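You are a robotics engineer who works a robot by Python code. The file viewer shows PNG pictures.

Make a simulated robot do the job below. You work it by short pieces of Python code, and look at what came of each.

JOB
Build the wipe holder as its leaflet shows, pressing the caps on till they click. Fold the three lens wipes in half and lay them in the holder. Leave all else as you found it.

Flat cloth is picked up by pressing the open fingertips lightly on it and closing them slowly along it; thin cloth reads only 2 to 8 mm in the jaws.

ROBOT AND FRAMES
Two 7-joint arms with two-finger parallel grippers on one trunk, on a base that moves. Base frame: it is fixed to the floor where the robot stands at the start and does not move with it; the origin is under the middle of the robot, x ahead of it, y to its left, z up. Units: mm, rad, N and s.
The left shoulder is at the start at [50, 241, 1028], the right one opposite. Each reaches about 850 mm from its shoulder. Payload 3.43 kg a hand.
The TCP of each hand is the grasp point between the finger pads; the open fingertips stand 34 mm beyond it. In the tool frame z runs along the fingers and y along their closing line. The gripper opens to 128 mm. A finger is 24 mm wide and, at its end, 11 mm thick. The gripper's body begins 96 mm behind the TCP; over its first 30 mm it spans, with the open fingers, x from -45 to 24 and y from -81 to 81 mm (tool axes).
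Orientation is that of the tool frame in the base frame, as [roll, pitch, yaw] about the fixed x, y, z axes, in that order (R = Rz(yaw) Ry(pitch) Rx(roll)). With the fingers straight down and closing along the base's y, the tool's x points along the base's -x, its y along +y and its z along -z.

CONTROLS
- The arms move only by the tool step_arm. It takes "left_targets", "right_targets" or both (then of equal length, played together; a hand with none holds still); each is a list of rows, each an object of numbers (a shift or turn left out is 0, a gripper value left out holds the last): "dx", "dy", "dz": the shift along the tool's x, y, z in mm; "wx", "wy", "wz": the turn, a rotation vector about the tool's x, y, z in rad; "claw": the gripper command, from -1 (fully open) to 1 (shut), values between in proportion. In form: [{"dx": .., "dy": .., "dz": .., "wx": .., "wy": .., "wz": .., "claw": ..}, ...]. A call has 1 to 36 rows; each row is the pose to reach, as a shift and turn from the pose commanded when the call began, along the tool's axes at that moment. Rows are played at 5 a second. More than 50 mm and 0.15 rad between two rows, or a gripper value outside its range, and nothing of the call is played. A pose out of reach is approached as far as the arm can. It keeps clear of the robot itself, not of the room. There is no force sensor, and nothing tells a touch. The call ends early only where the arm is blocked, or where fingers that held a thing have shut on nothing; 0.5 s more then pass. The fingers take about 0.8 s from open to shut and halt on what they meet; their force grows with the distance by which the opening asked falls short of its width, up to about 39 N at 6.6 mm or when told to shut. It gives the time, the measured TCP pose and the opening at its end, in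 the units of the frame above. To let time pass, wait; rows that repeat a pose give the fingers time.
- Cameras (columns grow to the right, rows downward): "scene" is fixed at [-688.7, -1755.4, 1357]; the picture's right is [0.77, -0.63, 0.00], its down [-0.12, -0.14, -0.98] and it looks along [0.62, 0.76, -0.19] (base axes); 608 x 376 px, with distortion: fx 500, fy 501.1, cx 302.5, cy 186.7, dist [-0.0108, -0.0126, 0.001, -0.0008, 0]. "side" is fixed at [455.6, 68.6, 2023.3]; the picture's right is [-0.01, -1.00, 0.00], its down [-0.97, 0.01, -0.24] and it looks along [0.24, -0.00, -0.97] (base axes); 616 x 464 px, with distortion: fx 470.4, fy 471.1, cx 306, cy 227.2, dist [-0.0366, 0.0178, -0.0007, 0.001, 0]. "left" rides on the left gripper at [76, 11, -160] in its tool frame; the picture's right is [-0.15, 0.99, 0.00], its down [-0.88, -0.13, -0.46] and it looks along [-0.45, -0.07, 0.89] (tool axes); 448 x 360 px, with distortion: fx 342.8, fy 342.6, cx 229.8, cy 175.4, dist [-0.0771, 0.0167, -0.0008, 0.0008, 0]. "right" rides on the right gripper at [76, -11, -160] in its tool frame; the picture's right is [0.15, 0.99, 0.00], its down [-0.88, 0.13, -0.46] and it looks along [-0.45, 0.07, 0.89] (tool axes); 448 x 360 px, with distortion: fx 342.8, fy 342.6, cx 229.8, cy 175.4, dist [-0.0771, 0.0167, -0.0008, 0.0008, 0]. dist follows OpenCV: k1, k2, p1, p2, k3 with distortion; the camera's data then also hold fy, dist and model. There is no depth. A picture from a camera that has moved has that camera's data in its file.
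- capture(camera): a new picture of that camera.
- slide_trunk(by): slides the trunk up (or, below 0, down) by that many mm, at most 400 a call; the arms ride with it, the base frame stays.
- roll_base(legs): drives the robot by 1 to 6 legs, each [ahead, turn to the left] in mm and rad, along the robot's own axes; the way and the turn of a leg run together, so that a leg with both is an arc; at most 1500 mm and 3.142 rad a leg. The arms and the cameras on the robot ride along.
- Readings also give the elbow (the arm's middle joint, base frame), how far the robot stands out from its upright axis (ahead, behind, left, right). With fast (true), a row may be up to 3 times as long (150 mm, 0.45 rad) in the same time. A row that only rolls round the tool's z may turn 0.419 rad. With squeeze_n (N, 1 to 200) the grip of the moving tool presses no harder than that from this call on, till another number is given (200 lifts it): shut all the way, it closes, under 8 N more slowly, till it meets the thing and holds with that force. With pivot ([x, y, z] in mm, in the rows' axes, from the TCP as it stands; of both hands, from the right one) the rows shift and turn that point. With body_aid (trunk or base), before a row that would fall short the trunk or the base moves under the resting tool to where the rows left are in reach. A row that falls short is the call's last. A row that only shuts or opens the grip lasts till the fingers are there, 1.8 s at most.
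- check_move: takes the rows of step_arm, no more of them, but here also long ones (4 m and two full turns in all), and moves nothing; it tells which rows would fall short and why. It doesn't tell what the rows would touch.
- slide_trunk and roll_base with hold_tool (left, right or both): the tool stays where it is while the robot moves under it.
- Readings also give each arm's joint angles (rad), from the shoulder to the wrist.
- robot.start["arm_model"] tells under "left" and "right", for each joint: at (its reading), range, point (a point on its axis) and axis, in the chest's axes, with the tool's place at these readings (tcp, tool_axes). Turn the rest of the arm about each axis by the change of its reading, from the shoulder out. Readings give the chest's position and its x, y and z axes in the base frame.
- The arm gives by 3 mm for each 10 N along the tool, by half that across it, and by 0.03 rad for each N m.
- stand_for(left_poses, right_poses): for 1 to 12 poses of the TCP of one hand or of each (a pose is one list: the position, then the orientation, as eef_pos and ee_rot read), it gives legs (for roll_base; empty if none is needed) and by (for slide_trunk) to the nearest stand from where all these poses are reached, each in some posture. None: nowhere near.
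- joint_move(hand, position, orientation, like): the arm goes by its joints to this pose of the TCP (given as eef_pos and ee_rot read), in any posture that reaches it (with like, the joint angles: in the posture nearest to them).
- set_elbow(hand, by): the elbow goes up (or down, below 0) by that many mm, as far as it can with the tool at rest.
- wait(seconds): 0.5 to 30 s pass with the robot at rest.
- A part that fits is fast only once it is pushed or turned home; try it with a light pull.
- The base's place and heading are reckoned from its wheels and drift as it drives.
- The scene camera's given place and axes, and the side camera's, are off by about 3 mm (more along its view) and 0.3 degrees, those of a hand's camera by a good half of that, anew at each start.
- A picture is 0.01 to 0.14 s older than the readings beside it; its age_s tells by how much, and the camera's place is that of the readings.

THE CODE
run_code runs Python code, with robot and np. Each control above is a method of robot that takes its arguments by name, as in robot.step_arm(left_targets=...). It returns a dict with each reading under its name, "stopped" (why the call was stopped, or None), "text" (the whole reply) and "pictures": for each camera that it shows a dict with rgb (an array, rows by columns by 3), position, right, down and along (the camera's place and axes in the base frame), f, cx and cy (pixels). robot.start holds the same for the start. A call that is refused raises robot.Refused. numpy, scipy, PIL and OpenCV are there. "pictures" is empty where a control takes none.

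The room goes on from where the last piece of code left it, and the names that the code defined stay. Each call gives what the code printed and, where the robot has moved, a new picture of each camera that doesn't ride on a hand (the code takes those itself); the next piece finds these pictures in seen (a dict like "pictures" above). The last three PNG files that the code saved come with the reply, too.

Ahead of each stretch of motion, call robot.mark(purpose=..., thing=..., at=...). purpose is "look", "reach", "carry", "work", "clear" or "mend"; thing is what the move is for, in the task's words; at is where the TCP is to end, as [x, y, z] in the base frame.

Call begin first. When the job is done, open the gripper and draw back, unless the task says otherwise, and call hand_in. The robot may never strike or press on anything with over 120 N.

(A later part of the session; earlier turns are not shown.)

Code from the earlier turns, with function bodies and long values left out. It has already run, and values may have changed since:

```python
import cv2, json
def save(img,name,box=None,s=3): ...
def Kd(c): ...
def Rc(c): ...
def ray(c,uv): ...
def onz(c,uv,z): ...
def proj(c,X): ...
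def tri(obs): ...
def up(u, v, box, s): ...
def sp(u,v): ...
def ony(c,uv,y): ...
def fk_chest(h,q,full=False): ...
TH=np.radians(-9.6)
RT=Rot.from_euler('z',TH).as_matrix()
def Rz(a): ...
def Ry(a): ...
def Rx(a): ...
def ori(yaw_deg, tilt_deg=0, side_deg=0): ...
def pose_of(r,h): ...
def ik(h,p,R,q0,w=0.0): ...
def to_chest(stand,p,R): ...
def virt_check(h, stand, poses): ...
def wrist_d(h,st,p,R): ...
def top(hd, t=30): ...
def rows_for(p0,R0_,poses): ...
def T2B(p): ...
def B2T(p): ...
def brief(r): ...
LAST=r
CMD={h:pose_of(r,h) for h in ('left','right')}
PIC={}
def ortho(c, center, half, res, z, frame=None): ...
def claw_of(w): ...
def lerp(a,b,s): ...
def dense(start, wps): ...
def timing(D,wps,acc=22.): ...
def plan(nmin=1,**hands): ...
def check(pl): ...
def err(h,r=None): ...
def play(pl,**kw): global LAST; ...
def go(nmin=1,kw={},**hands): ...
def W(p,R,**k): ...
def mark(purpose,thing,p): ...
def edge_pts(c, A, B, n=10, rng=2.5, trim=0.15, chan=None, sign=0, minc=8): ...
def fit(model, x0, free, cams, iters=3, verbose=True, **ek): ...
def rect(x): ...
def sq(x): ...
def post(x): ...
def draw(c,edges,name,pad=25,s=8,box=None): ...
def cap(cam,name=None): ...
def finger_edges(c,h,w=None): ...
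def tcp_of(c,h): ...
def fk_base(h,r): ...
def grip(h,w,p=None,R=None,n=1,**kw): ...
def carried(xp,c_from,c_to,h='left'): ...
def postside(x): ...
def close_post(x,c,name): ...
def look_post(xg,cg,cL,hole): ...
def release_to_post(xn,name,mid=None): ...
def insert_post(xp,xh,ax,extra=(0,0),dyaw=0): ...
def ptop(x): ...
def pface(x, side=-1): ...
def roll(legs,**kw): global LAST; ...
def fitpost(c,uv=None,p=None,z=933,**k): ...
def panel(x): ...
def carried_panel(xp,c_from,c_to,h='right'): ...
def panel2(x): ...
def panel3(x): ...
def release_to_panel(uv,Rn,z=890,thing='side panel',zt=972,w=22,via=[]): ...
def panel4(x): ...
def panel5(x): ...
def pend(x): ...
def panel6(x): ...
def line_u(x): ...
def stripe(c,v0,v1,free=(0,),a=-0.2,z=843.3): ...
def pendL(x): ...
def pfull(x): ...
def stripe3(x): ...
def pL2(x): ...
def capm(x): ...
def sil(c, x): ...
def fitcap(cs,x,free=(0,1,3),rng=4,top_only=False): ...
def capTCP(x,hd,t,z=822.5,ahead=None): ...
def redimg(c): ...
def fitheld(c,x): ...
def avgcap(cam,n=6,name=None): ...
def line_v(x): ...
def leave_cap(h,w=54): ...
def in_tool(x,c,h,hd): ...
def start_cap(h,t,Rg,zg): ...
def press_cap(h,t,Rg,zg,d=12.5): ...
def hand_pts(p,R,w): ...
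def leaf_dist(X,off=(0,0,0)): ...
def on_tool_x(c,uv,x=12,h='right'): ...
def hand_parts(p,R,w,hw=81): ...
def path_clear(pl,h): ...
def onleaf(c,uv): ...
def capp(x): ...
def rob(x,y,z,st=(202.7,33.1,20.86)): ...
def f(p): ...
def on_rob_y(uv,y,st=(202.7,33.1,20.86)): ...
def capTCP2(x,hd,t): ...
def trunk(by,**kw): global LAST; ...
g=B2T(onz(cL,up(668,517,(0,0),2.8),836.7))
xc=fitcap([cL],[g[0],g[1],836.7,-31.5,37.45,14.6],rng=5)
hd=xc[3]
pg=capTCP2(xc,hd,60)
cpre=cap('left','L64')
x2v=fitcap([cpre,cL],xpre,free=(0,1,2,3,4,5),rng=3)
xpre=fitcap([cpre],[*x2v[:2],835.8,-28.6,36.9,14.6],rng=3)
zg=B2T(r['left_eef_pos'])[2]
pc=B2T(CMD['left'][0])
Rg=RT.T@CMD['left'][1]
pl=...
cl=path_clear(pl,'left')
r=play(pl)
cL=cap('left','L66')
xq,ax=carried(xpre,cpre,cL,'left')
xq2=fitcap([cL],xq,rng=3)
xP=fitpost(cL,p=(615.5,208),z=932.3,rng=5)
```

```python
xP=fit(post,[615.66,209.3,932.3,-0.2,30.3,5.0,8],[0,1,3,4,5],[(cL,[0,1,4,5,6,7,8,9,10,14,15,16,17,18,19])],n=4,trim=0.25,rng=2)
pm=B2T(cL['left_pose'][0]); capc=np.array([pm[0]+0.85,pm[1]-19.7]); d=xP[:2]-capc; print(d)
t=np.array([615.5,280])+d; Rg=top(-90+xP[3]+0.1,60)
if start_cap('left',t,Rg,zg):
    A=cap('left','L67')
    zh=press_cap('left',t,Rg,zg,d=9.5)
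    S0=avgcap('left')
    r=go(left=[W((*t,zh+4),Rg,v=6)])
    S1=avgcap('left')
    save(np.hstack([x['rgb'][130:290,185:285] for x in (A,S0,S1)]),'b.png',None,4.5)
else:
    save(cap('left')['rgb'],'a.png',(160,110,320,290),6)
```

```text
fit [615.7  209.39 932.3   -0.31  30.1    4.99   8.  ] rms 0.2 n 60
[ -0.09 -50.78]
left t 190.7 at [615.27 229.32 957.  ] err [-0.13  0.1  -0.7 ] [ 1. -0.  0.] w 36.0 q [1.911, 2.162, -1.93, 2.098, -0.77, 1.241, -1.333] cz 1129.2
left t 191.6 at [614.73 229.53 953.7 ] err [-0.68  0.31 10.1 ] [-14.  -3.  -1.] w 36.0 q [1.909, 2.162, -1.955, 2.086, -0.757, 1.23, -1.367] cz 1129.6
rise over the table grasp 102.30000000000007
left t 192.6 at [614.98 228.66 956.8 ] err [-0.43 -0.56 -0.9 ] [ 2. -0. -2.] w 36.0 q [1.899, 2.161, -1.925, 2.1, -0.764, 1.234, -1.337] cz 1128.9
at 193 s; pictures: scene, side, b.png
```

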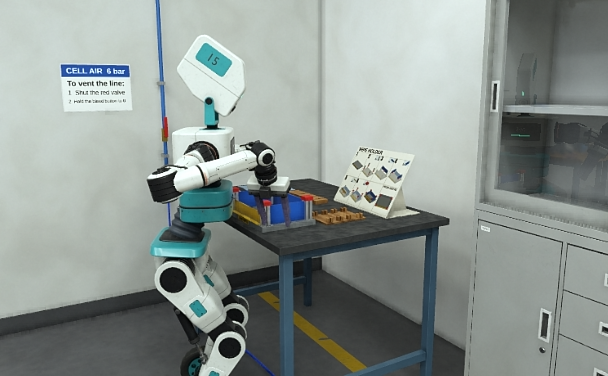

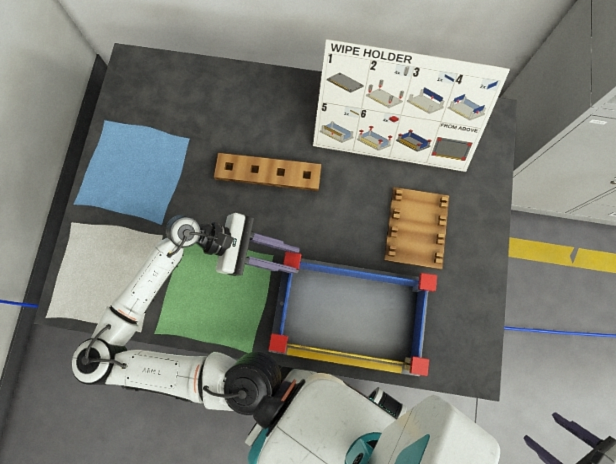

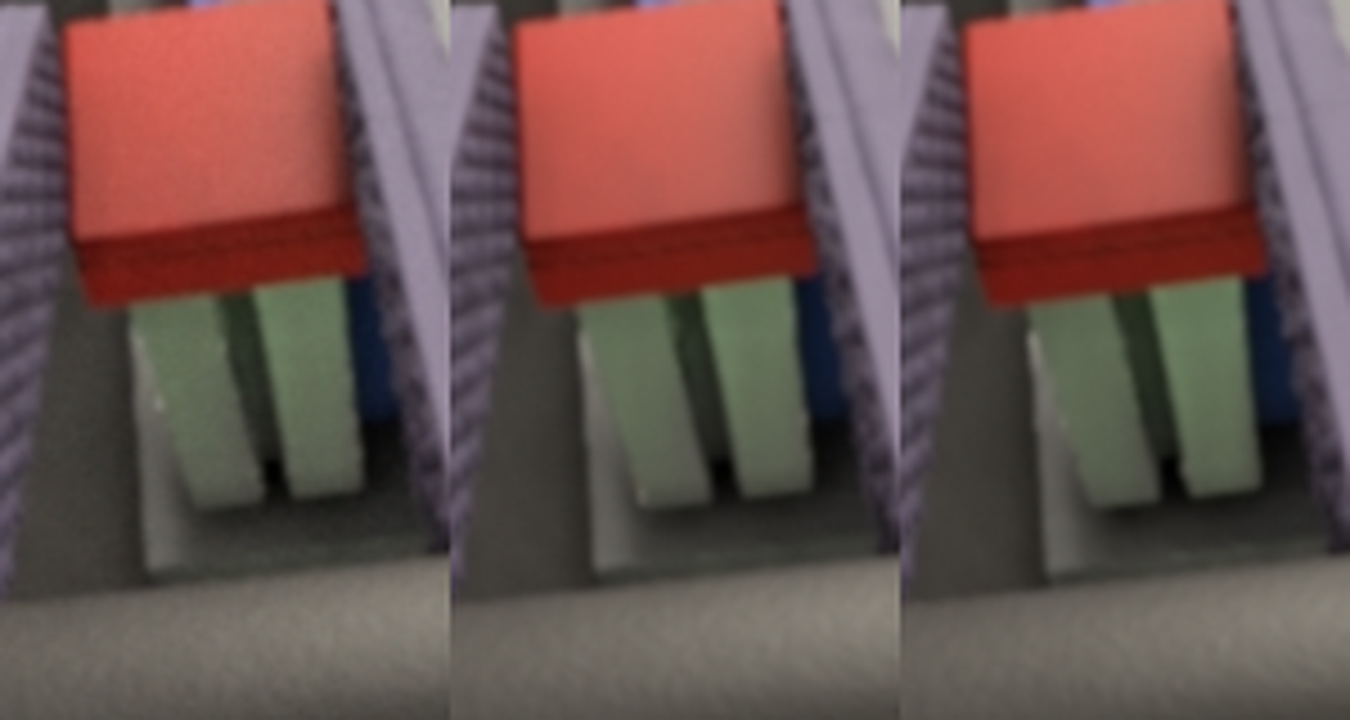

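```python
def foot(x): # post's +v face: u, v, z bottom
    u,v,z=x; return [(np.array([u-14,v+15,z]),np.array([u-4,v+15,z])),(np.array([u+4,v+15,z]),np.array([u+14,v+15,z]))]
for n,c_ in (('before',A),('pressed',S0),('pulled',S1)):
    e=fit(line_v,[234.5,842.3,600,632],[0],[(c_,None)],n=16,trim=0.02,rng=3,minc=1,verbose=False)
    f_=fit(foot,[615.7,209.4,842.3],[2],[(c_,None)],n=6,trim=0.1,rng=3,minc=2,verbose=False)
    k=fitcap([c_],[615.8,209.5,B2T(c_['left_pose'][0])[2]-15.6,-90.2,36.9,14.6],rng=3)
    print(n,'plate edge v',round(e[0],2),'foot z',round(f_[2],2))
save(np.hstack([(255*(x['rgb'][215:275,205:280]/255.)**0.6).astype(np.uint8) for x in (S0,S1)]),'b.png',None,9)
sc1=avgcap('scene'); save(sc1['rgb'][170:225,255:300],'a.png',None,18)
```

```text
Traceback (most recent call last):
  File "code90", line 5, in <module>
    e=fit(line_v,[234.5,842.3,600,632],[0],[(c_,None)],n=16,trim=0.02,rng=3,minc=1,verbose=False)
  File "code14", line 40, in fit
    s=least_squares(f,x[free],loss='soft_l1',f_scale=0.25,diff_step=None,x_scale=1.0); x[free]=s.x
  File "code14", line 39, in f
    return np.concatenate(r)
           ~~~~~~~~~~~~~~^^^
ValueError: need at least one array to concatenate
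at 193 s; pictures: none, as the robot has not moved
```

```python
save(np.hstack([(255*(x['rgb'][215:275,205:280]/255.)**0.6).astype(np.uint8) for x in (S0,S1)]),'b.png',None,9)
for n,c_ in (('before',A),('pressed',S0),('pulled',S1)):
    im=np.asarray(c_['rgb'],float).mean(2); out=[]
    for col in (234,238,255,259):
        pr=im[228:250,col-1:col+2].mean(1); gr=-np.gradient(pr); k=np.argmax(gr); w=np.clip(gr[k-2:k+3],0,None); row=228+(w*np.arange(k-2,k+3)).sum()/w.sum()
        o,v=ray(c_,(col,row)); o=B2T(o); v=RT.T@v; X=o+v*(224.4-o[1])/v[1]; out.append((round(row,2),round(X[2],1)))
    print(n,out,B2T(c_['left_pose'][0]))
sc1=avgcap('scene'); save(sc1['rgb'][170:225,255:300],'a.png',None,18)
```

```text
before [(np.float64(241.7), np.float64(844.6)), (np.float64(241.43), np.float64(844.1)), (np.float64(239.51), np.float64(843.8)), (np.float64(238.83), np.float64(844.2))] [615.27 229.32 957.  ]
pressed [(np.float64(241.68), np.float64(844.6)), (np.float64(241.42), np.float64(844.2)), (np.float64(239.41), np.float64(844.0)), (np.float64(238.79), np.float64(844.2))] [614.73 229.53 953.7 ]
pulled [(np.float64(241.54), np.float64(846.3)), (np.float64(241.07), np.float64(846.3)), (np.float64(239.01), np.float64(846.2)), (np.float64(238.6), np.float64(846.0))] [614.98 228.66 956.8 ]
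at 193 s; pictures: b.png, a.png
```

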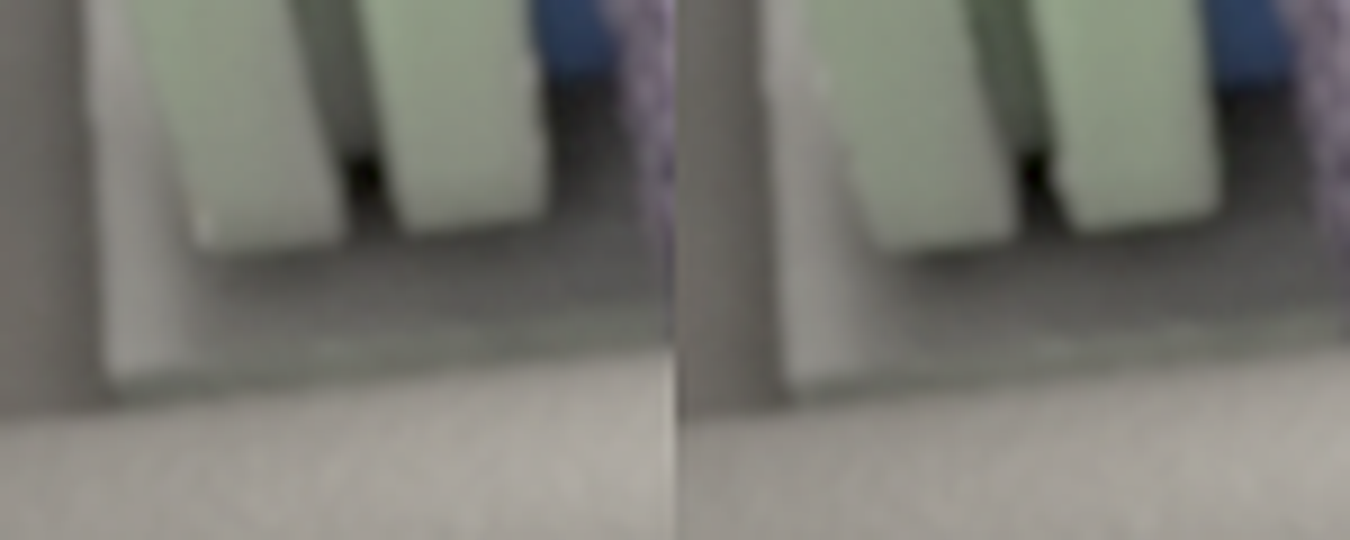

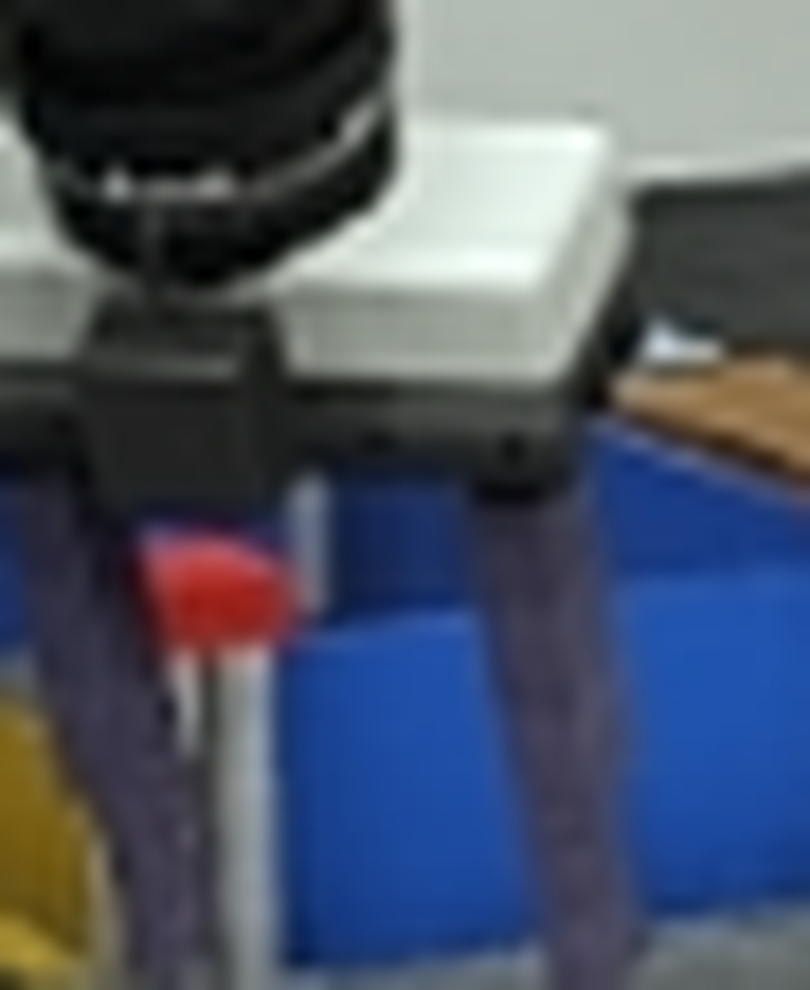

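```python
mark('work','cap',(*t,zh))
r=go(left=[W((*t,zh-10),Rg,v=6)])
print(B2T(LAST['left_eef_pos']))
c=avgcap('left',4,'bl_pressed2'); save(c['rgb'],'a.png',None,2)
```

```text
left t 193.4 at [615.11 229.7  953.6 ] err [-0.3   0.48  9.9 ] [-14.  -1.  -1.] w 36.0 q [1.923, 2.164, -1.962, 2.082, -0.763, 1.237, -1.36] cz 1130.0
[615.11 229.7  953.6 ]
at 193 s; pictures: scene, side, a.png
```

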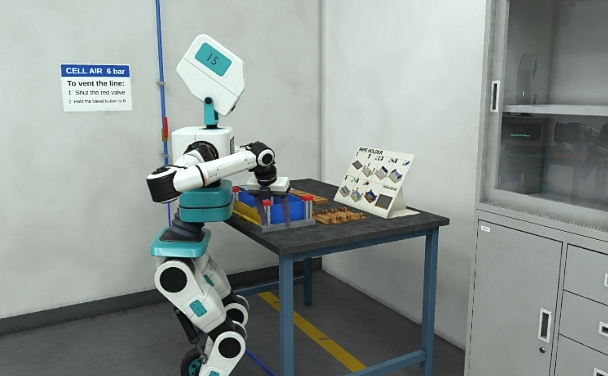

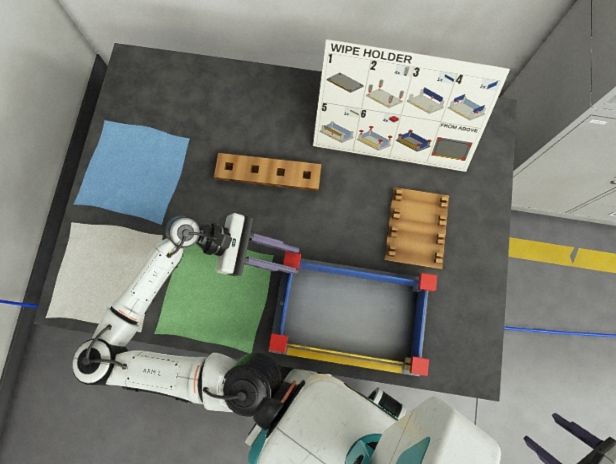

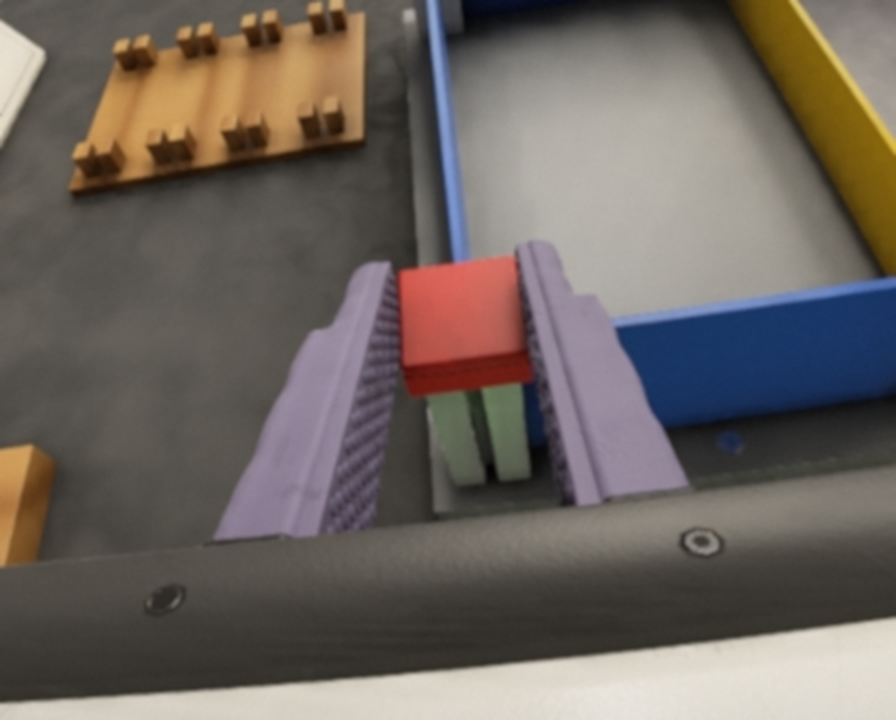

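```python
pc,Rg=leave_cap('left',w=54)
print(pc, B2T(LAST['left_eef_pos']), LAST['left_grip_width'])
c=avgcap('left',4,'bl_open'); save(c['rgb'],'a.png',None,2)
S2=avgcap('side',6,'side_wipes')
im=ortho(S2,(700,450),450,1.0,823)
print(type(im))
save(im if not isinstance(im,tuple) else im[0],'b.png',None,1)
```

```text
left t 194.5 at [615.32 229.63 952.1 ] err [-0.09  0.41 -0.7 ] [-4.  3. -1.] w 54.0 q [1.916, 2.164, -1.953, 2.091, -0.771, 1.237, -1.347] cz 1129.4
[615.41 229.22 952.8 ] [615.32 229.63 952.1 ] 54.0
<class 'numpy.ndarray'>
at 195 s; pictures: scene, side, a.png, b.png
```

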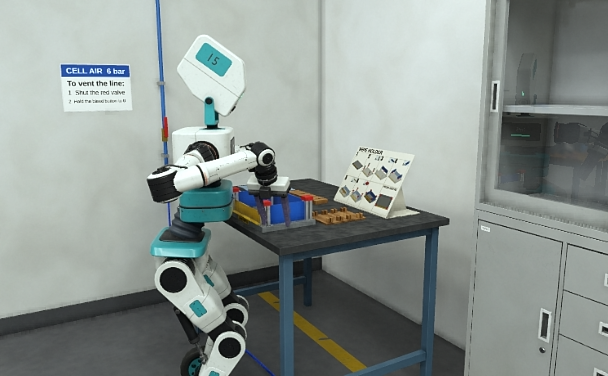

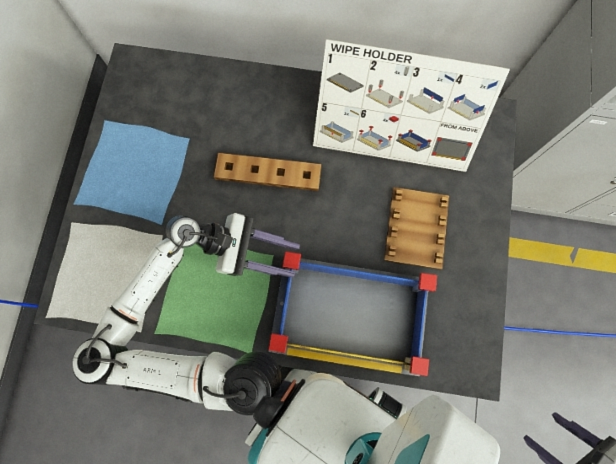

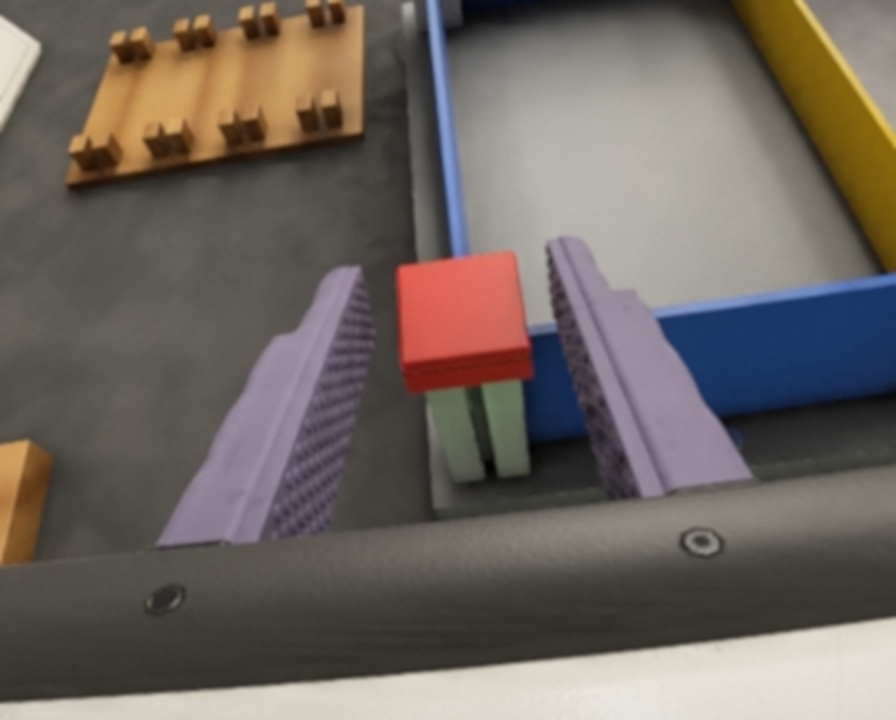

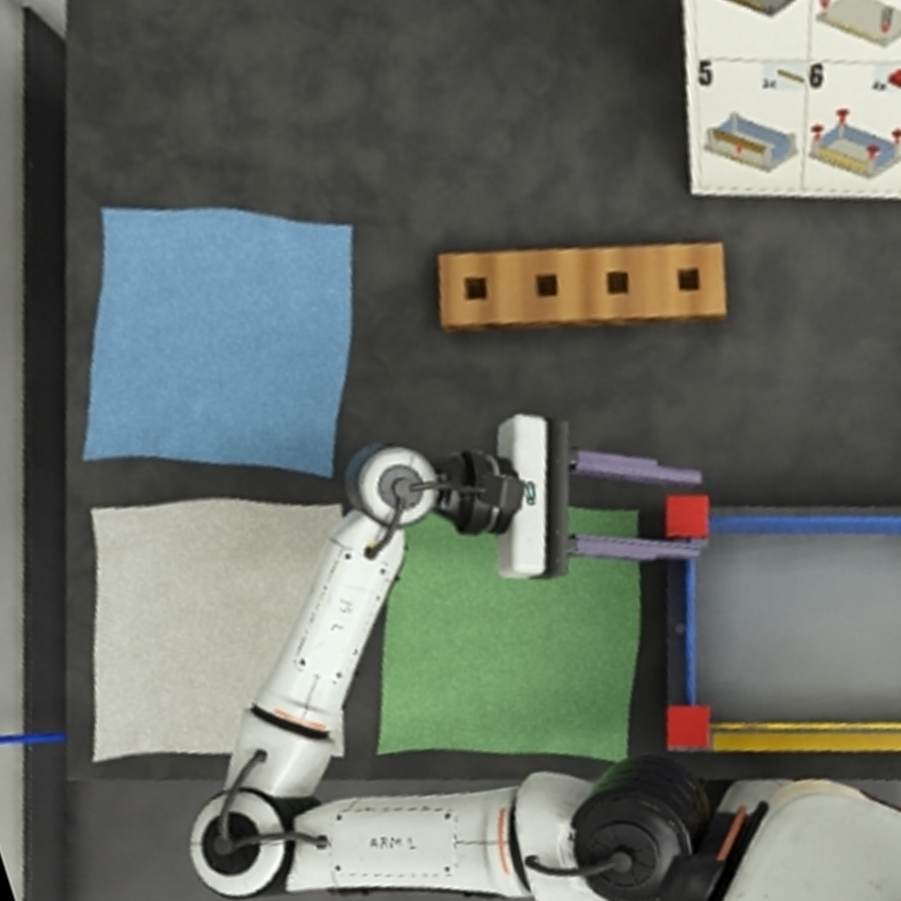

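```python
LAM=7
def RH(h,tau=0,yaw=0,lam=None):
    lam=LAM if lam is None else lam
    return Rz(np.radians(yaw))@Ry(-np.radians(tau))@top(-90 if h=='left' else 90,lam)
print(RH('left',25)[:,2],RH('right',25)[:,2])
def pair(c,tipz,tau=0,yaw=0,half=100,lam=None):
    # TCP poses for both hands, given the middle point between the fingertips
    out={}
    for h,s in (('left',1),('right',-1)):
        R=RH(h,tau,yaw,lam); tip=np.array([c[0],c[1],tipz])+Rz(np.radians(yaw))@[0,s*half,0]
        out[h]=(tip-34*R[:,2],R)
    return out
def virt2(stand,seq):
    cp=np.array(LAST['chest position']); ca=np.array(LAST['chest axes']).T
    kw={}
    for h in ('left','right'):
        ps=[]
        for s in seq:
            a,b=to_chest(stand,*s[h]); ps.append((cp+ca@a,ca@b))
        kw[h+'_targets']=rows_for(*CMD[h],ps)
    return robot.check_move(**kw)['text']
def seq_for(c,yaw=0):
    return [pair(c,960,0,yaw),pair(c,824,0,yaw),pair(c,1060,15,yaw),pair((590,44),1060,25),pair((590,44),950,25),pair((495,44),855,25)]
for st in [(170,450,-15,1200),(150,420,-15,1200),(150,400,-10,1200),(140,365,0,1200)]:
    for nm,c in (('green',(520,393)),('white',(518,684))):
        sq=seq_for(c)
        print(st,nm,[[int(wrist_d(h,st,*s[h])[0]) for s in sq] for h in ('left','right')])
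        print('   ',virt2(st,sq)[:600])
```

```text
[ 0.42 -0.12 -0.9 ] [ 0.42  0.12 -0.9 ]
(170, 450, -15, 1200) green [[280, 299, 252, 540, 530, 513], [369, 383, 322, 446, 434, 383]]
    left hand would fall short: row 4, 5, 6 (row 4: the arm would meet the robot's body; short by 25.0 mm and 0.017 rad; no clear posture reaches the last pose from here; it does with the tool turned by [-0.227, 0.087, -0.105] rad about the base axes; with body_aid the robot looks for a place from which the rows are in reach)
(170, 450, -15, 1200) white [[280, 299, 252, 540, 530, 513], [502, 512, 469, 446, 434, 383]]
    left hand would fall short: row 4, 5, 6 (row 4: joint 4 at its end (1 is at the shoulder); short by 582.0 mm and 0.175 rad; no clear posture reaches the last pose from here; it does with the tool turned by [-0.227, 0.087, -0.105] rad about the base axes; with body_aid the robot looks for a place from which the rows are in reach)
right hand would fall short: row 1, 2, 3 (row 1: the arm would meet the robot's body; short by 19.0 mm and 0.017 rad; another posture of the arm reaches the last pose; with body_aid the robot looks for a place from which the rows are in reach)
(150, 420, -15, 1200) green [[284, 303, 251, 521, 510, 489], [394, 408, 347, 442, 430, 374]]
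    left hand would fall short: row 6 (row 6: the arm would meet the robot's body; short by 32.0 mm and 0.0 rad; no clear posture reaches the last pose from here; it does with the tool turned by [-0.227, 0.087, -0.105] rad about the base axes; with body_aid the robot looks for a place from which the rows are in reach)
(150, 420, -15, 1200) white [[313, 330, 284, 521, 510, 489], [537, 547, 503, 442, 430, 374]]
    left hand would fall short: row 6 (row 6: the arm would meet the robot's body; short by 42.0 mm and 0.0 rad; no clear posture reaches the last pose from here; it does with the tool turned by [-0.227, 0.087, -0.105] rad about the base axes; with body_aid the robot looks for a place from which the rows are in reach)
right hand would fall short: row 1, 2, 3 (row 1: the arm would meet the robot's body; short by 50.0 mm and 0.052 rad; another posture of the arm reaches the last pose; with body_aid the robot looks for a place from which the rows are in reach)
(150, 400, -10, 1200) green [[298, 316, 261, 519, 509, 484], [378, 392, 333, 414, 401, 346]]
    left hand would fall short: row 6 (row 6: the arm would meet the robot's body; short by 67.0 mm and 0.0 rad; no clear posture reaches the last pose from here; it does with the tool turned by [-0.209, 0.105, -0.105] rad about the base axes; with body_aid the robot looks for a place from which the rows are in reach)
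(150, 400, -10, 1200) white [[336, 351, 304, 519, 509, 484], [537, 547, 506, 414, 401, 346]]
    left hand would fall short: row 6 (row 6: the arm would meet the robot's body; short by 67.0 mm and 0.0 rad; no clear posture reaches the last pose from here; it does with the tool turned by [-0.209, 0.105, -0.105] rad about the base axes; with body_aid the robot looks for a place from which the rows are in reach)
right hand would fall short: row 1, 2, 3 (row 1: the arm would meet the robot's body; short by 40.0 mm and 0.035 rad; another posture of the arm reaches the last pose; with body_aid the robot looks for a place from which the rows are in reach)
(140, 365, 0, 1200) green [[340, 356, 297, 526, 516, 480], [358, 372, 317, 371, 357, 304]]
    left hand would fall short: row 4, 5, 6 (row 4: the arm would meet the robot's body; short by 29.0 mm and 0.017 rad; no clear posture reaches the last pose from here; it does with the tool turned by [-0.192, 0.14, -0.105] rad about the base axes; with body_aid the robot looks for a place from which the rows are in reach)
(140, 365, 0, 1200) white [[390, 404, 354, 526, 516, 480], [539, 549, 513, 371, 357, 304]]
    left hand would fall short: row 4, 5, 6 (row 4: the arm would meet the robot's body; short by 23.0 mm and 0.0 rad; no clear posture reaches the last pose from here; it does with the tool turned by [-0.192, 0.14, -0.105] rad about the base axes; with body_aid the robot looks for a place from which the rows are in reach)
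right hand would fall short: row 1, 2, 3 (row 1: the arm would meet the robot's body; short by 19.0 mm and 0.017 rad; another posture of the arm reaches the last pose; with body_aid the robot looks for a place from which the rows are in reach)
at 195 s; pictures: scene, side
```

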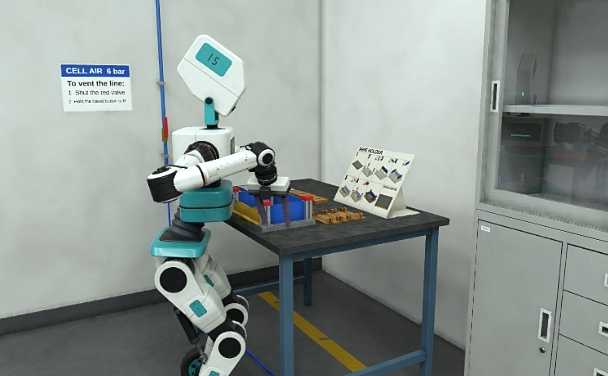

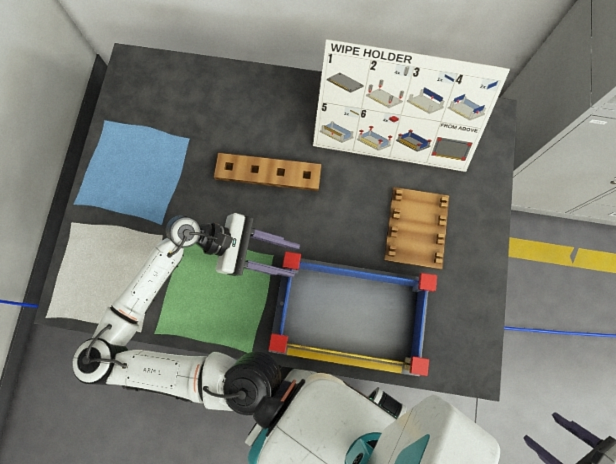

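```python
import time
def ok2(st,sq): 
    try: return 'every row is in reach' in virt2(st,sq)
    except robot.Refused as e: return None
def home(st):
    # a neutral two-hand pose in front of the chest
    c=np.array([st[0],st[1],0])+Rz(np.radians(st[2]))@[400,0,0]
    return pair(c,1000,5,st[2]*0.3)
HOLD=[pair((590,44),1060,25),pair((590,44),950,25),pair((495,44),855,25)]
t0=time.time()
for u,v in [(140,250),(140,300),(140,350),(140,400),(140,450)]:
    s=''
    for nm,sq in (('holder',HOLD),('green',[pair((520,393),824),pair((520,393),1000,10)]),('white',[pair((518,684),824),pair((518,684),1000,10)])):
        good=[hd for hd in range(-40,41,10) if ok2((u,v,hd,1200),[home((u,v,hd))]+sq)]
        s+=f' {nm} {good}'
    print(u,v,s, round(time.time()-t0))
```

```text
140 250  holder [-30, -20, -10, 0] green [-20, -10, 0, 10, 20, 30] white [30] 13
140 300  holder [-30, -20, -10, 0] green [-10, 0, 10, 20, 30] white [20, 30, 40] 25
140 350  holder [-30, -20, -10] green [-10, 0, 10, 20] white [10, 20, 30, 40] 36
140 400  holder [-30, -20] green [-20, -10, 0, 10, 20] white [0, 10, 20, 30, 40] 48
140 450  holder [-30] green [-20, -10, 0, 10] white [-10, 0, 10, 20, 30, 40] 60
at 195 s; pictures: scene, side
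```

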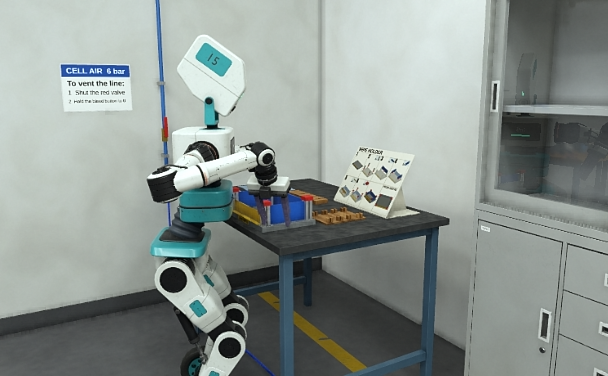

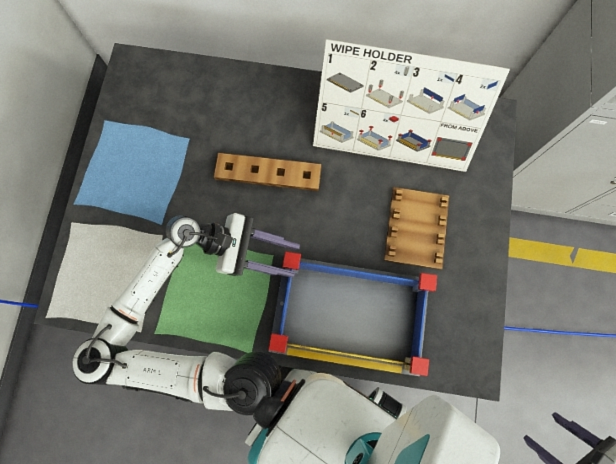

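```python
t0=time.time()
for u,v in [(160,440),(160,470),(160,500)]:
    s=''
    for nm,sq,hs in (('holder',HOLD,range(-50,-19,5)),('green',[pair((520,393),824),pair((520,393),1000,10)],range(-40,1,5)),('white',[pair((518,684),824),pair((518,684),1000,10)],range(-25,6,5))):
        good=[hd for hd in hs if ok2((u,v,hd,1200),[home((u,v,hd))]+sq)]
        s+=f' {nm} {good}'
    print(u,v,s, round(time.time()-t0))
for u,v,z in [(225,440,1180),(240,440,1180),(210,470,1180),(225,470,1180),(240,470,1180),(210,500,1180),(225,500,1180)]:
    sq=[pair((809,684),900,0,-4),pair((809,684),824,0,-4),pair((760,660),1000,10)]
    print(u,v,z,[hd for hd in range(-3,19,3) if ok2((u,v,hd,z),[home((u,v,hd))]+sq)])
```

```text
160 440  holder [-35, -30, -25] green [-20, -15, -10, -5, 0] white [-5, 0, 5] 7
160 470  holder [-35, -30] green [-25, -20, -15, -10, -5, 0] white [-10, -5, 0, 5] 13
160 500  holder [-35] green [-30, -25, -20, -15, -10, -5, 0] white [-15, -10, -5, 0, 5] 22
225 440 1180 [9]
240 440 1180 [6, 9, 12, 15]
210 470 1180 [9]
225 470 1180 [6, 9, 12]
240 470 1180 [3, 6, 9, 12, 15]
210 500 1180 [3, 6, 9]
225 500 1180 [3, 6, 9, 12]
at 195 s; pictures: scene, side
```

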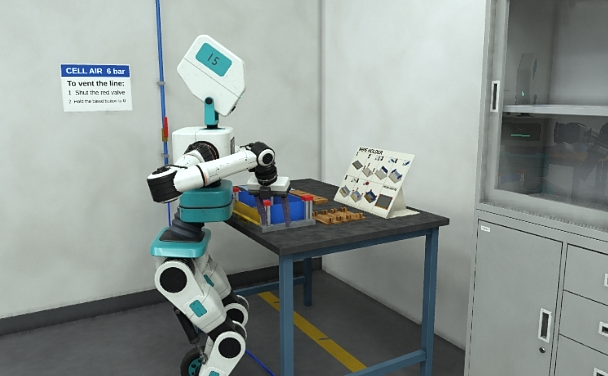

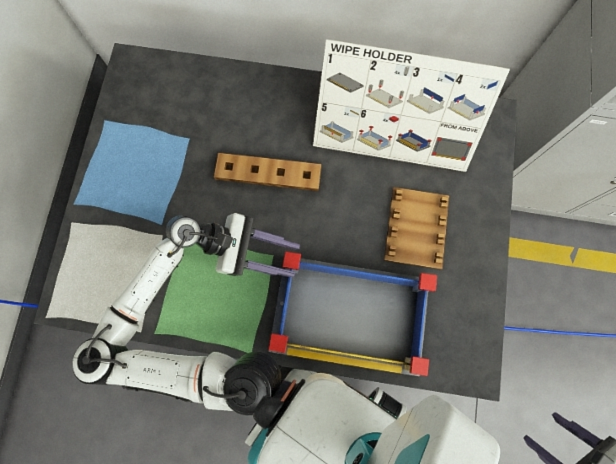

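```python
def stand_now():
    ca=np.array(LAST['chest axes']); p=B2T(LAST['chest position'])
    return np.array([p[0],p[1],np.degrees(np.arctan2(ca[0][1],ca[0][0])-TH),p[2]])
def sim_legs(st,legs,n=12):
    u,v,h=st[0],st[1],np.radians(st[2]); out=[]
    for L,a in legs:
        for k in range(n):
            u+=L/n*np.cos(h+a/n/2); v+=L/n*np.sin(h+a/n/2); h+=a/n
            ext=max(58*np.cos(h)+152*abs(np.sin(h)),30*np.cos(h)+190*abs(np.sin(h)))
            out.append((u,v,np.degrees(h),372-u-ext))
    return np.array(out)
from scipy.optimize import fsolve
st=stand_now(); print(st)
a1=np.radians(-85-st[2]); a3=np.radians(72)
f=lambda x: sim_legs(st,[(-260,a1),(x[0],0),(x[1],a3)])[-1,:2]-[155,450]
x=fsolve(f,[-300,150]); legs=[[-260,float(a1)],[float(x[0]),0.],[float(x[1]),float(a3)]]
o=sim_legs(st,legs); print(legs); print(o[::3].round(0), o[:,3].min())
mark('clear','cap',pc+[0,0,72])
r=trunk(72)
c=avgcap('left',3); save(c['rgb'],'a.png',None,2)
```

```text
[ 202.72   33.07  -25.25 1129.4 ]
[[-260, -1.0428868785449295], [-358.9904830885116, 0.0], [204.60882246908707, 1.2566370614359172]]
[[184.  43. -30.  62.]
 [132.  83. -45.  84.]
 [ 93. 134. -60.  99.]
 [ 68. 194. -75. 113.]
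 [ 58. 267. -85. 122.]
 [ 50. 356. -85. 130.]
 [ 42. 446. -85. 138.]
 [ 35. 535. -85. 146.]
 [ 32. 578. -79. 148.]
 [ 49. 530. -61. 142.]
 [ 81. 490. -43. 140.]
 [123. 461. -25. 132.]] 61.81931888603461
None chest [ 202.74   32.97 1200.4 ] L [ 615.37  229.34 1023.8 ] R [ 328.29 -405.33 1027.  ]
at 196 s; pictures: scene, side, a.png
```

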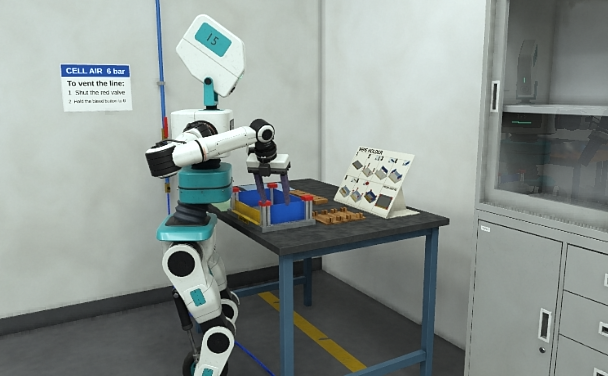

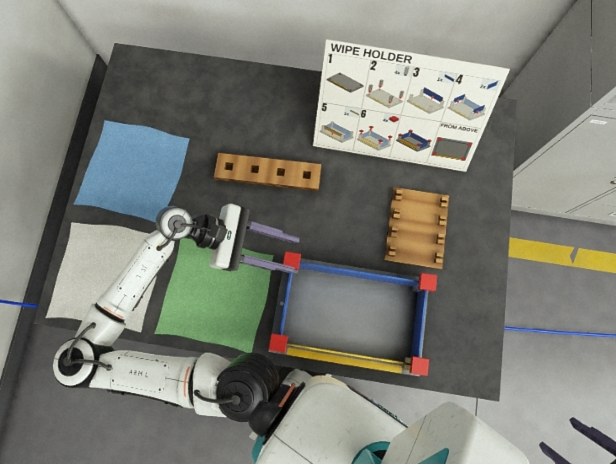

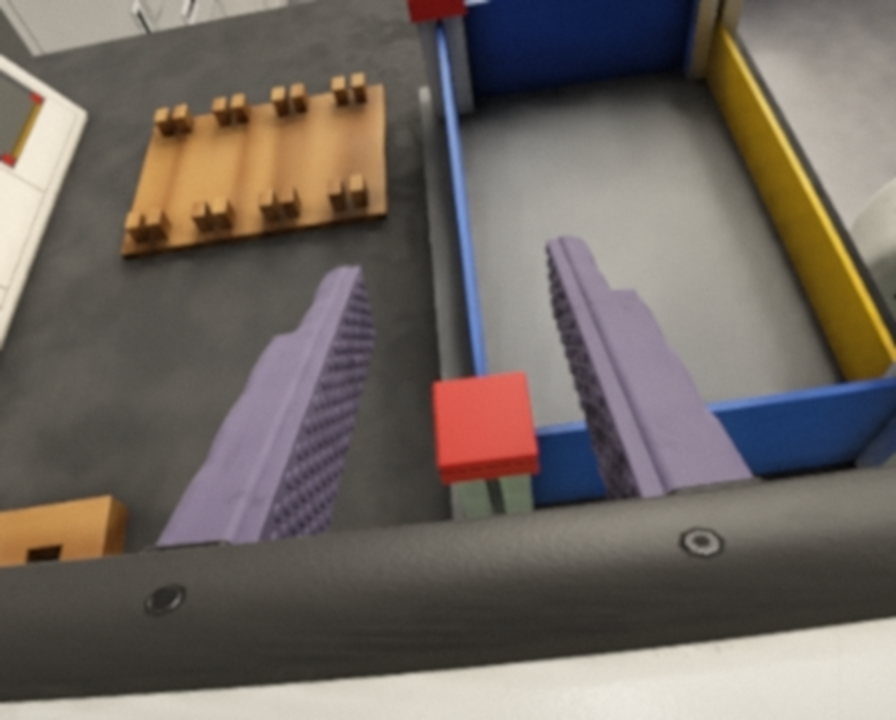

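```python
mark('reach','green lens wipe',(520,493,960))
r=roll(legs); print(stand_now())
S3=avgcap('side',6,'side_w3')
cl=avgcap('left',3,'l_w0'); cr=avgcap('right',3,'r_w0')
save(np.hstack([cl['rgb'],cr['rgb']]),'a.png',None,1.5)
```

```text
None [234.1, 414.0, -0.441] chest [ 162.13  445.17 1200.4 ] hd -15.627350434636002 L [ 536.64  708.01 1024.6 ] R [ 359.     33.74 1027.  ] [350.0, 280.0, 600.0, 610.0]
[ 162.13  445.17  -15.63 1200.4 ]
at 204 s; pictures: scene, side, a.png
```

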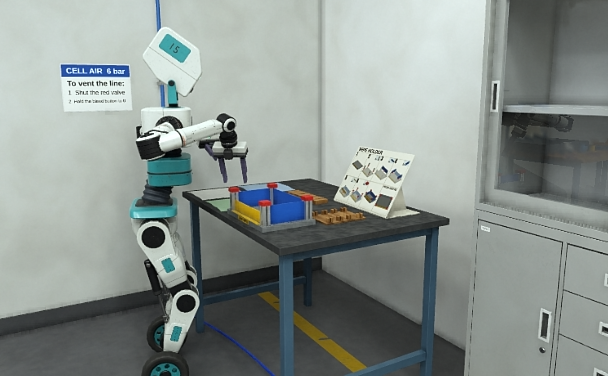

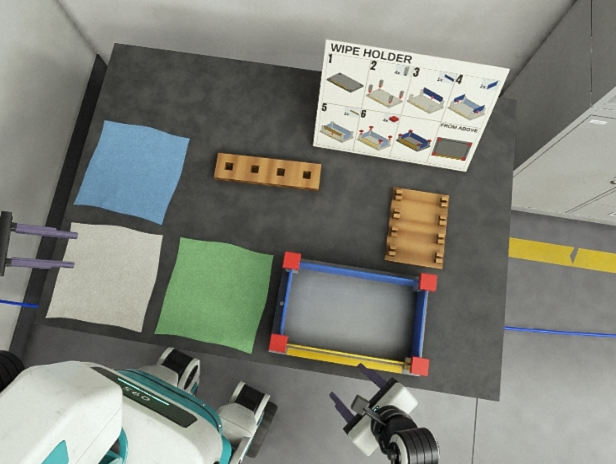

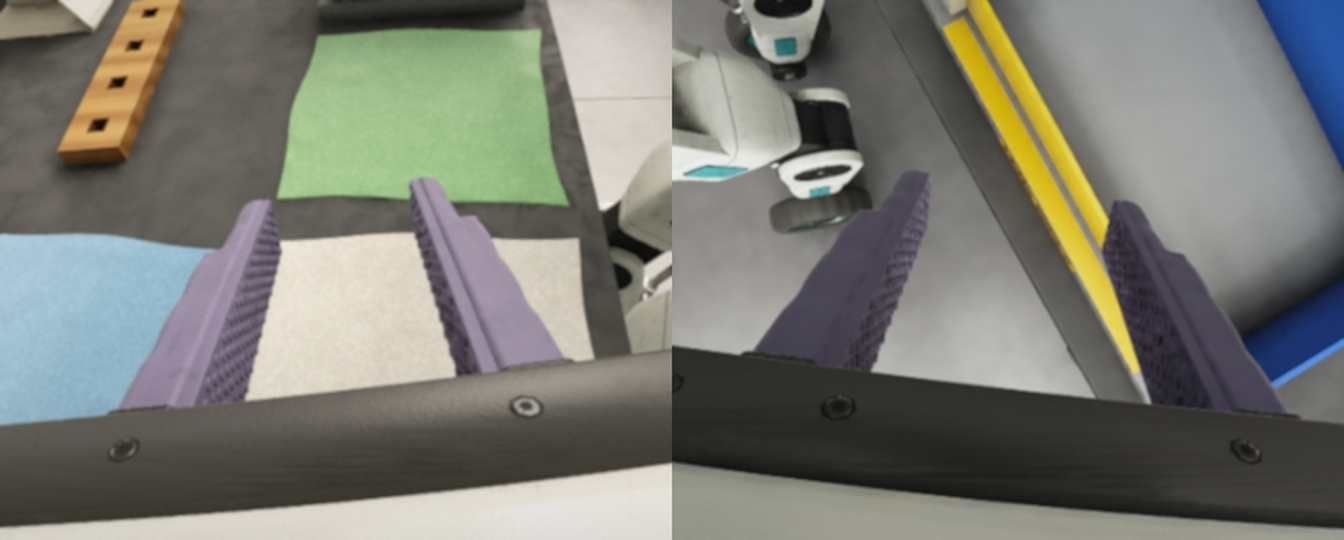

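```python
a=ortho(S3,(620,480),(300,330),1.0,824); b=ortho(PIC['l_w0'],(620,480),(300,330),1.0,824)
save(np.hstack([a,b]),'a.png',None,1)
def wmask(im,col):
    im=im.astype(float); R_,G_,B_=im[...,0],im[...,1],im[...,2]
    if col=='green': return (G_-0.5*(R_+B_))
    if col=='blue': return (B_-R_)
    return im.min(-1)-60
def outline(c,col,center,half=190,z=824,res=1.0):
    im=ortho(c,center,half,res,z); m=cv2.GaussianBlur(wmask(im,col),(0,0),1.0)
    n=m.shape[0]//2; ref=np.median(m[n-40:n+40,n-40:n+40]); bg=np.percentile(m,15)
    bw=(m>(ref+bg)/2).astype(np.uint8)
    k,lab,stt,_=cv2.connectedComponentsWithStats(bw); j=1+np.argmax(stt[1:,4]); bw=(lab==j).astype(np.uint8)
    cs=max(cv2.findContours(bw,cv2.RETR_EXTERNAL,cv2.CHAIN_APPROX_NONE)[0],key=len)[:,0]
    P=np.stack([center[0]+half-cs[:,1]*res,center[1]+half-cs[:,0]*res],1)
    cor=np.array([P[np.argmax(P@d)] for d in ([1,1],[1,-1],[-1,-1],[-1,1])])
    ys,xs=np.nonzero(bw); cen=np.array([center[0]+half-ys.mean()*res,center[1]+half-xs.mean()*res])
    return P,cor,cen,bw.sum()*res*res
for nm,c in (('side',S3),('left',PIC['l_w0'])):
    P,cor,cen,A=outline(c,'green',(520,393)); print(nm,cor.tolist(),cen,A**.5)
for col,cc in (('white',(518,684)),('blue',(809,684))):
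    P,cor,cen,A=outline(S3,col,cc,half=140 if col=='white' else 160); print(col,cor.tolist(),cen,A**.5)
save(ortho(S3,(520,393),160,0.4,824),'b.png',None,1)
```

```text
side [[648.0, 508.0], [636.0, 263.0], [389.0, 276.0], [398.0, 521.0]] [521.83 389.83] 249.64174330427994
left [[641.0, 516.0], [630.0, 273.0], [386.0, 284.0], [393.0, 527.0]] [517.1  396.25] 245.3935614477283
white [[641.0, 807.0], [645.0, 559.0], [395.0, 558.0], [391.0, 806.0]] [521.64 678.47] 248.72474746192827
blue [[941.0, 795.0], [922.0, 549.0], [674.0, 571.0], [694.0, 815.0]] [811.54 679.27] 250.0
at 204 s; pictures: a.png, b.png
```

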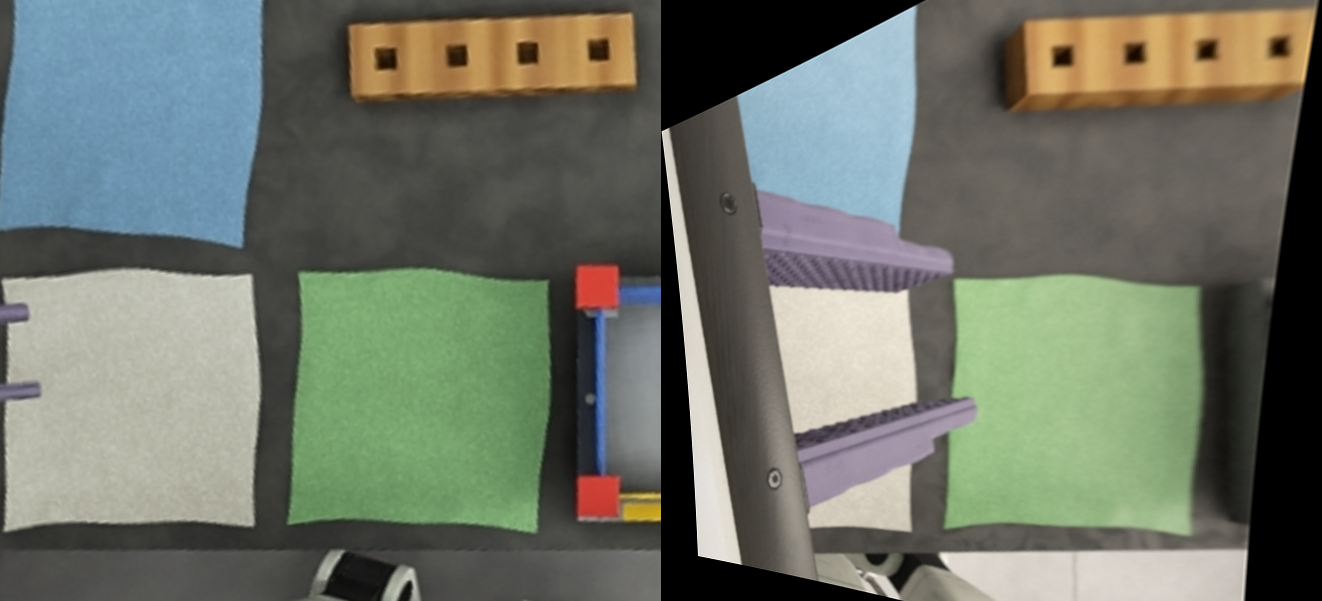

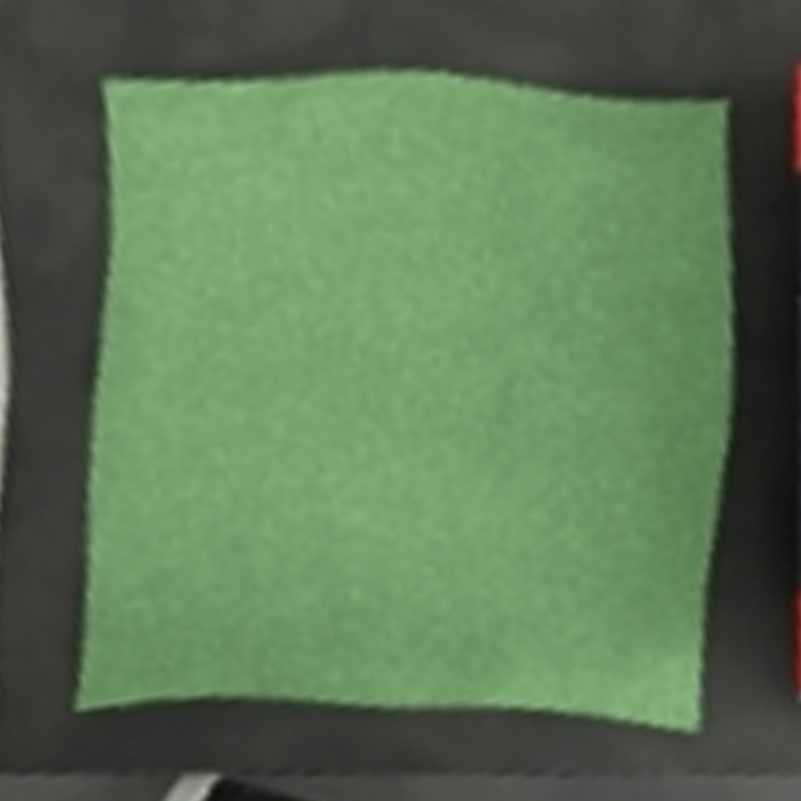

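```python
def W2(s,**k): return {h:W(*s[h],**k) for h in s}
def go2(wps,nmin=1,kw={}):
    return go(nmin,kw,left=[w['left'] for w in wps],right=[w['right'] for w in wps])
gc=(514,397); gy=-2.2
s1=pair(gc,890,0,gy)
sm=pair((500,400),990,5,gy,half=140)
print(s1)
pl=plan(left=[W(*sm['left'],r=80,w=50),W(*s1['left'],w=50)],right=[W(*sm['right'],r=80,w=50),W(*s1['right'],w=50)])
print(check(pl))
for k in range(len(pl['left'])): print(B2T(pl['left'][k][0]).round(0),B2T(pl['right'][k][0]).round(0))
```

```text
{'left': (array([518.  , 501.07, 923.75]), array([[-0.04, -1.  , -0.  ],
       [-0.99,  0.04, -0.12],
       [ 0.12,  0.  , -0.99]])), 'right': (array([510.  , 292.93, 923.75]), array([[ 0.04,  1.  ,  0.  ],
       [ 0.99, -0.04,  0.12],
       [ 0.12,  0.  , -0.99]]))}
(11, 'left hand would fall short: row 6, 7 (row 6: joint 4 at its end (1 is at the shoulder); short by 9.0 mm and 0.052 rad; another posture of the arm reaches the last pose; with body_aid the robot looks for a place from which the rows are in reach)')
[ 535.  699. 1025.] [ 366.   46. 1027.]
[ 531.  681. 1024.] [ 382.   72. 1026.]
[ 527.  659. 1024.] [ 401.  105. 1026.]
[ 522.  638. 1024.] [ 421.  137. 1025.]
[ 518.  616. 1024.] [ 440.  170. 1025.]
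[ 513.  594. 1024.] [ 459.  202. 1023.]
[ 509.  571. 1020.] [ 478.  234. 1013.]
[ 508.  542. 1000.] [493. 260. 991.]
[512. 520. 965.] [503. 279. 960.]
[516. 506. 936.] [508. 289. 935.]
[518. 501. 924.] [510. 293. 924.]
at 204 s; pictures: scene, side
```

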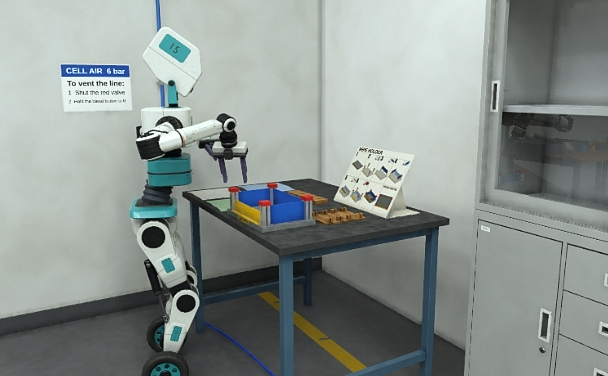

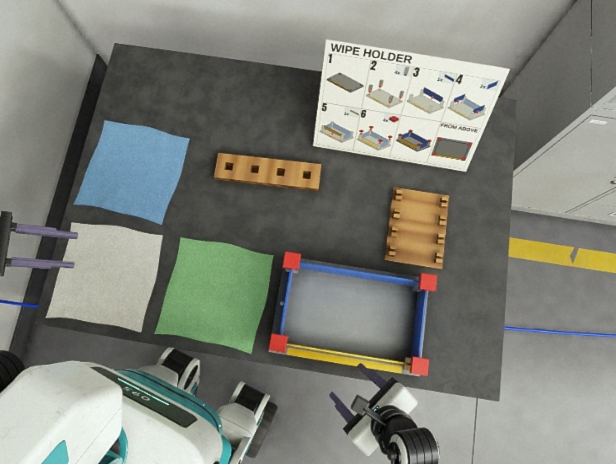

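```python
wl=[W((555,560,985),RH('left',0,gy,15),r=80,w=50),W(*s1['left'],w=50)]
wr=[W(*sm['right'],r=80,w=50),W(*s1['right'],w=50)]
pl=plan(left=wl,right=wr); n,tx=check(pl); print(n,tx)
if 'every row' in tx:
    mark('reach','green lens wipe',s1['left'][0]-[0,0,66])
    play(pl)
    cl=avgcap('left',4,'l_w1'); cr=avgcap('right',4,'r_w1')
    save(np.hstack([cl['rgb'],cr['rgb']]),'a.png',None,1.5)
    save(np.hstack([ortho(c,(520,393),200,0.6,824) for c in (cl,cr)]),'b.png',None,1)
```

```text
10 every row is in reach
left t 206.6 at [517.57 501.13 923.  ] err [-0.42  0.07 -0.75] [ 3. -2. -2.] w 51.0 q [1.684, 0.867, -1.869, 2.318, -1.679, 1.248, 0.115] cz 1201.7
right t 206.6 at [510.78 293.09 923.9 ] err [0.77 0.15 0.15] [-0.  4. -3.] w 51.0 q [1.731, 0.471, -1.892, 1.962, -1.482, 1.175, -0.358] cz 1201.7
at 207 s; pictures: scene, side, a.png, b.png
```

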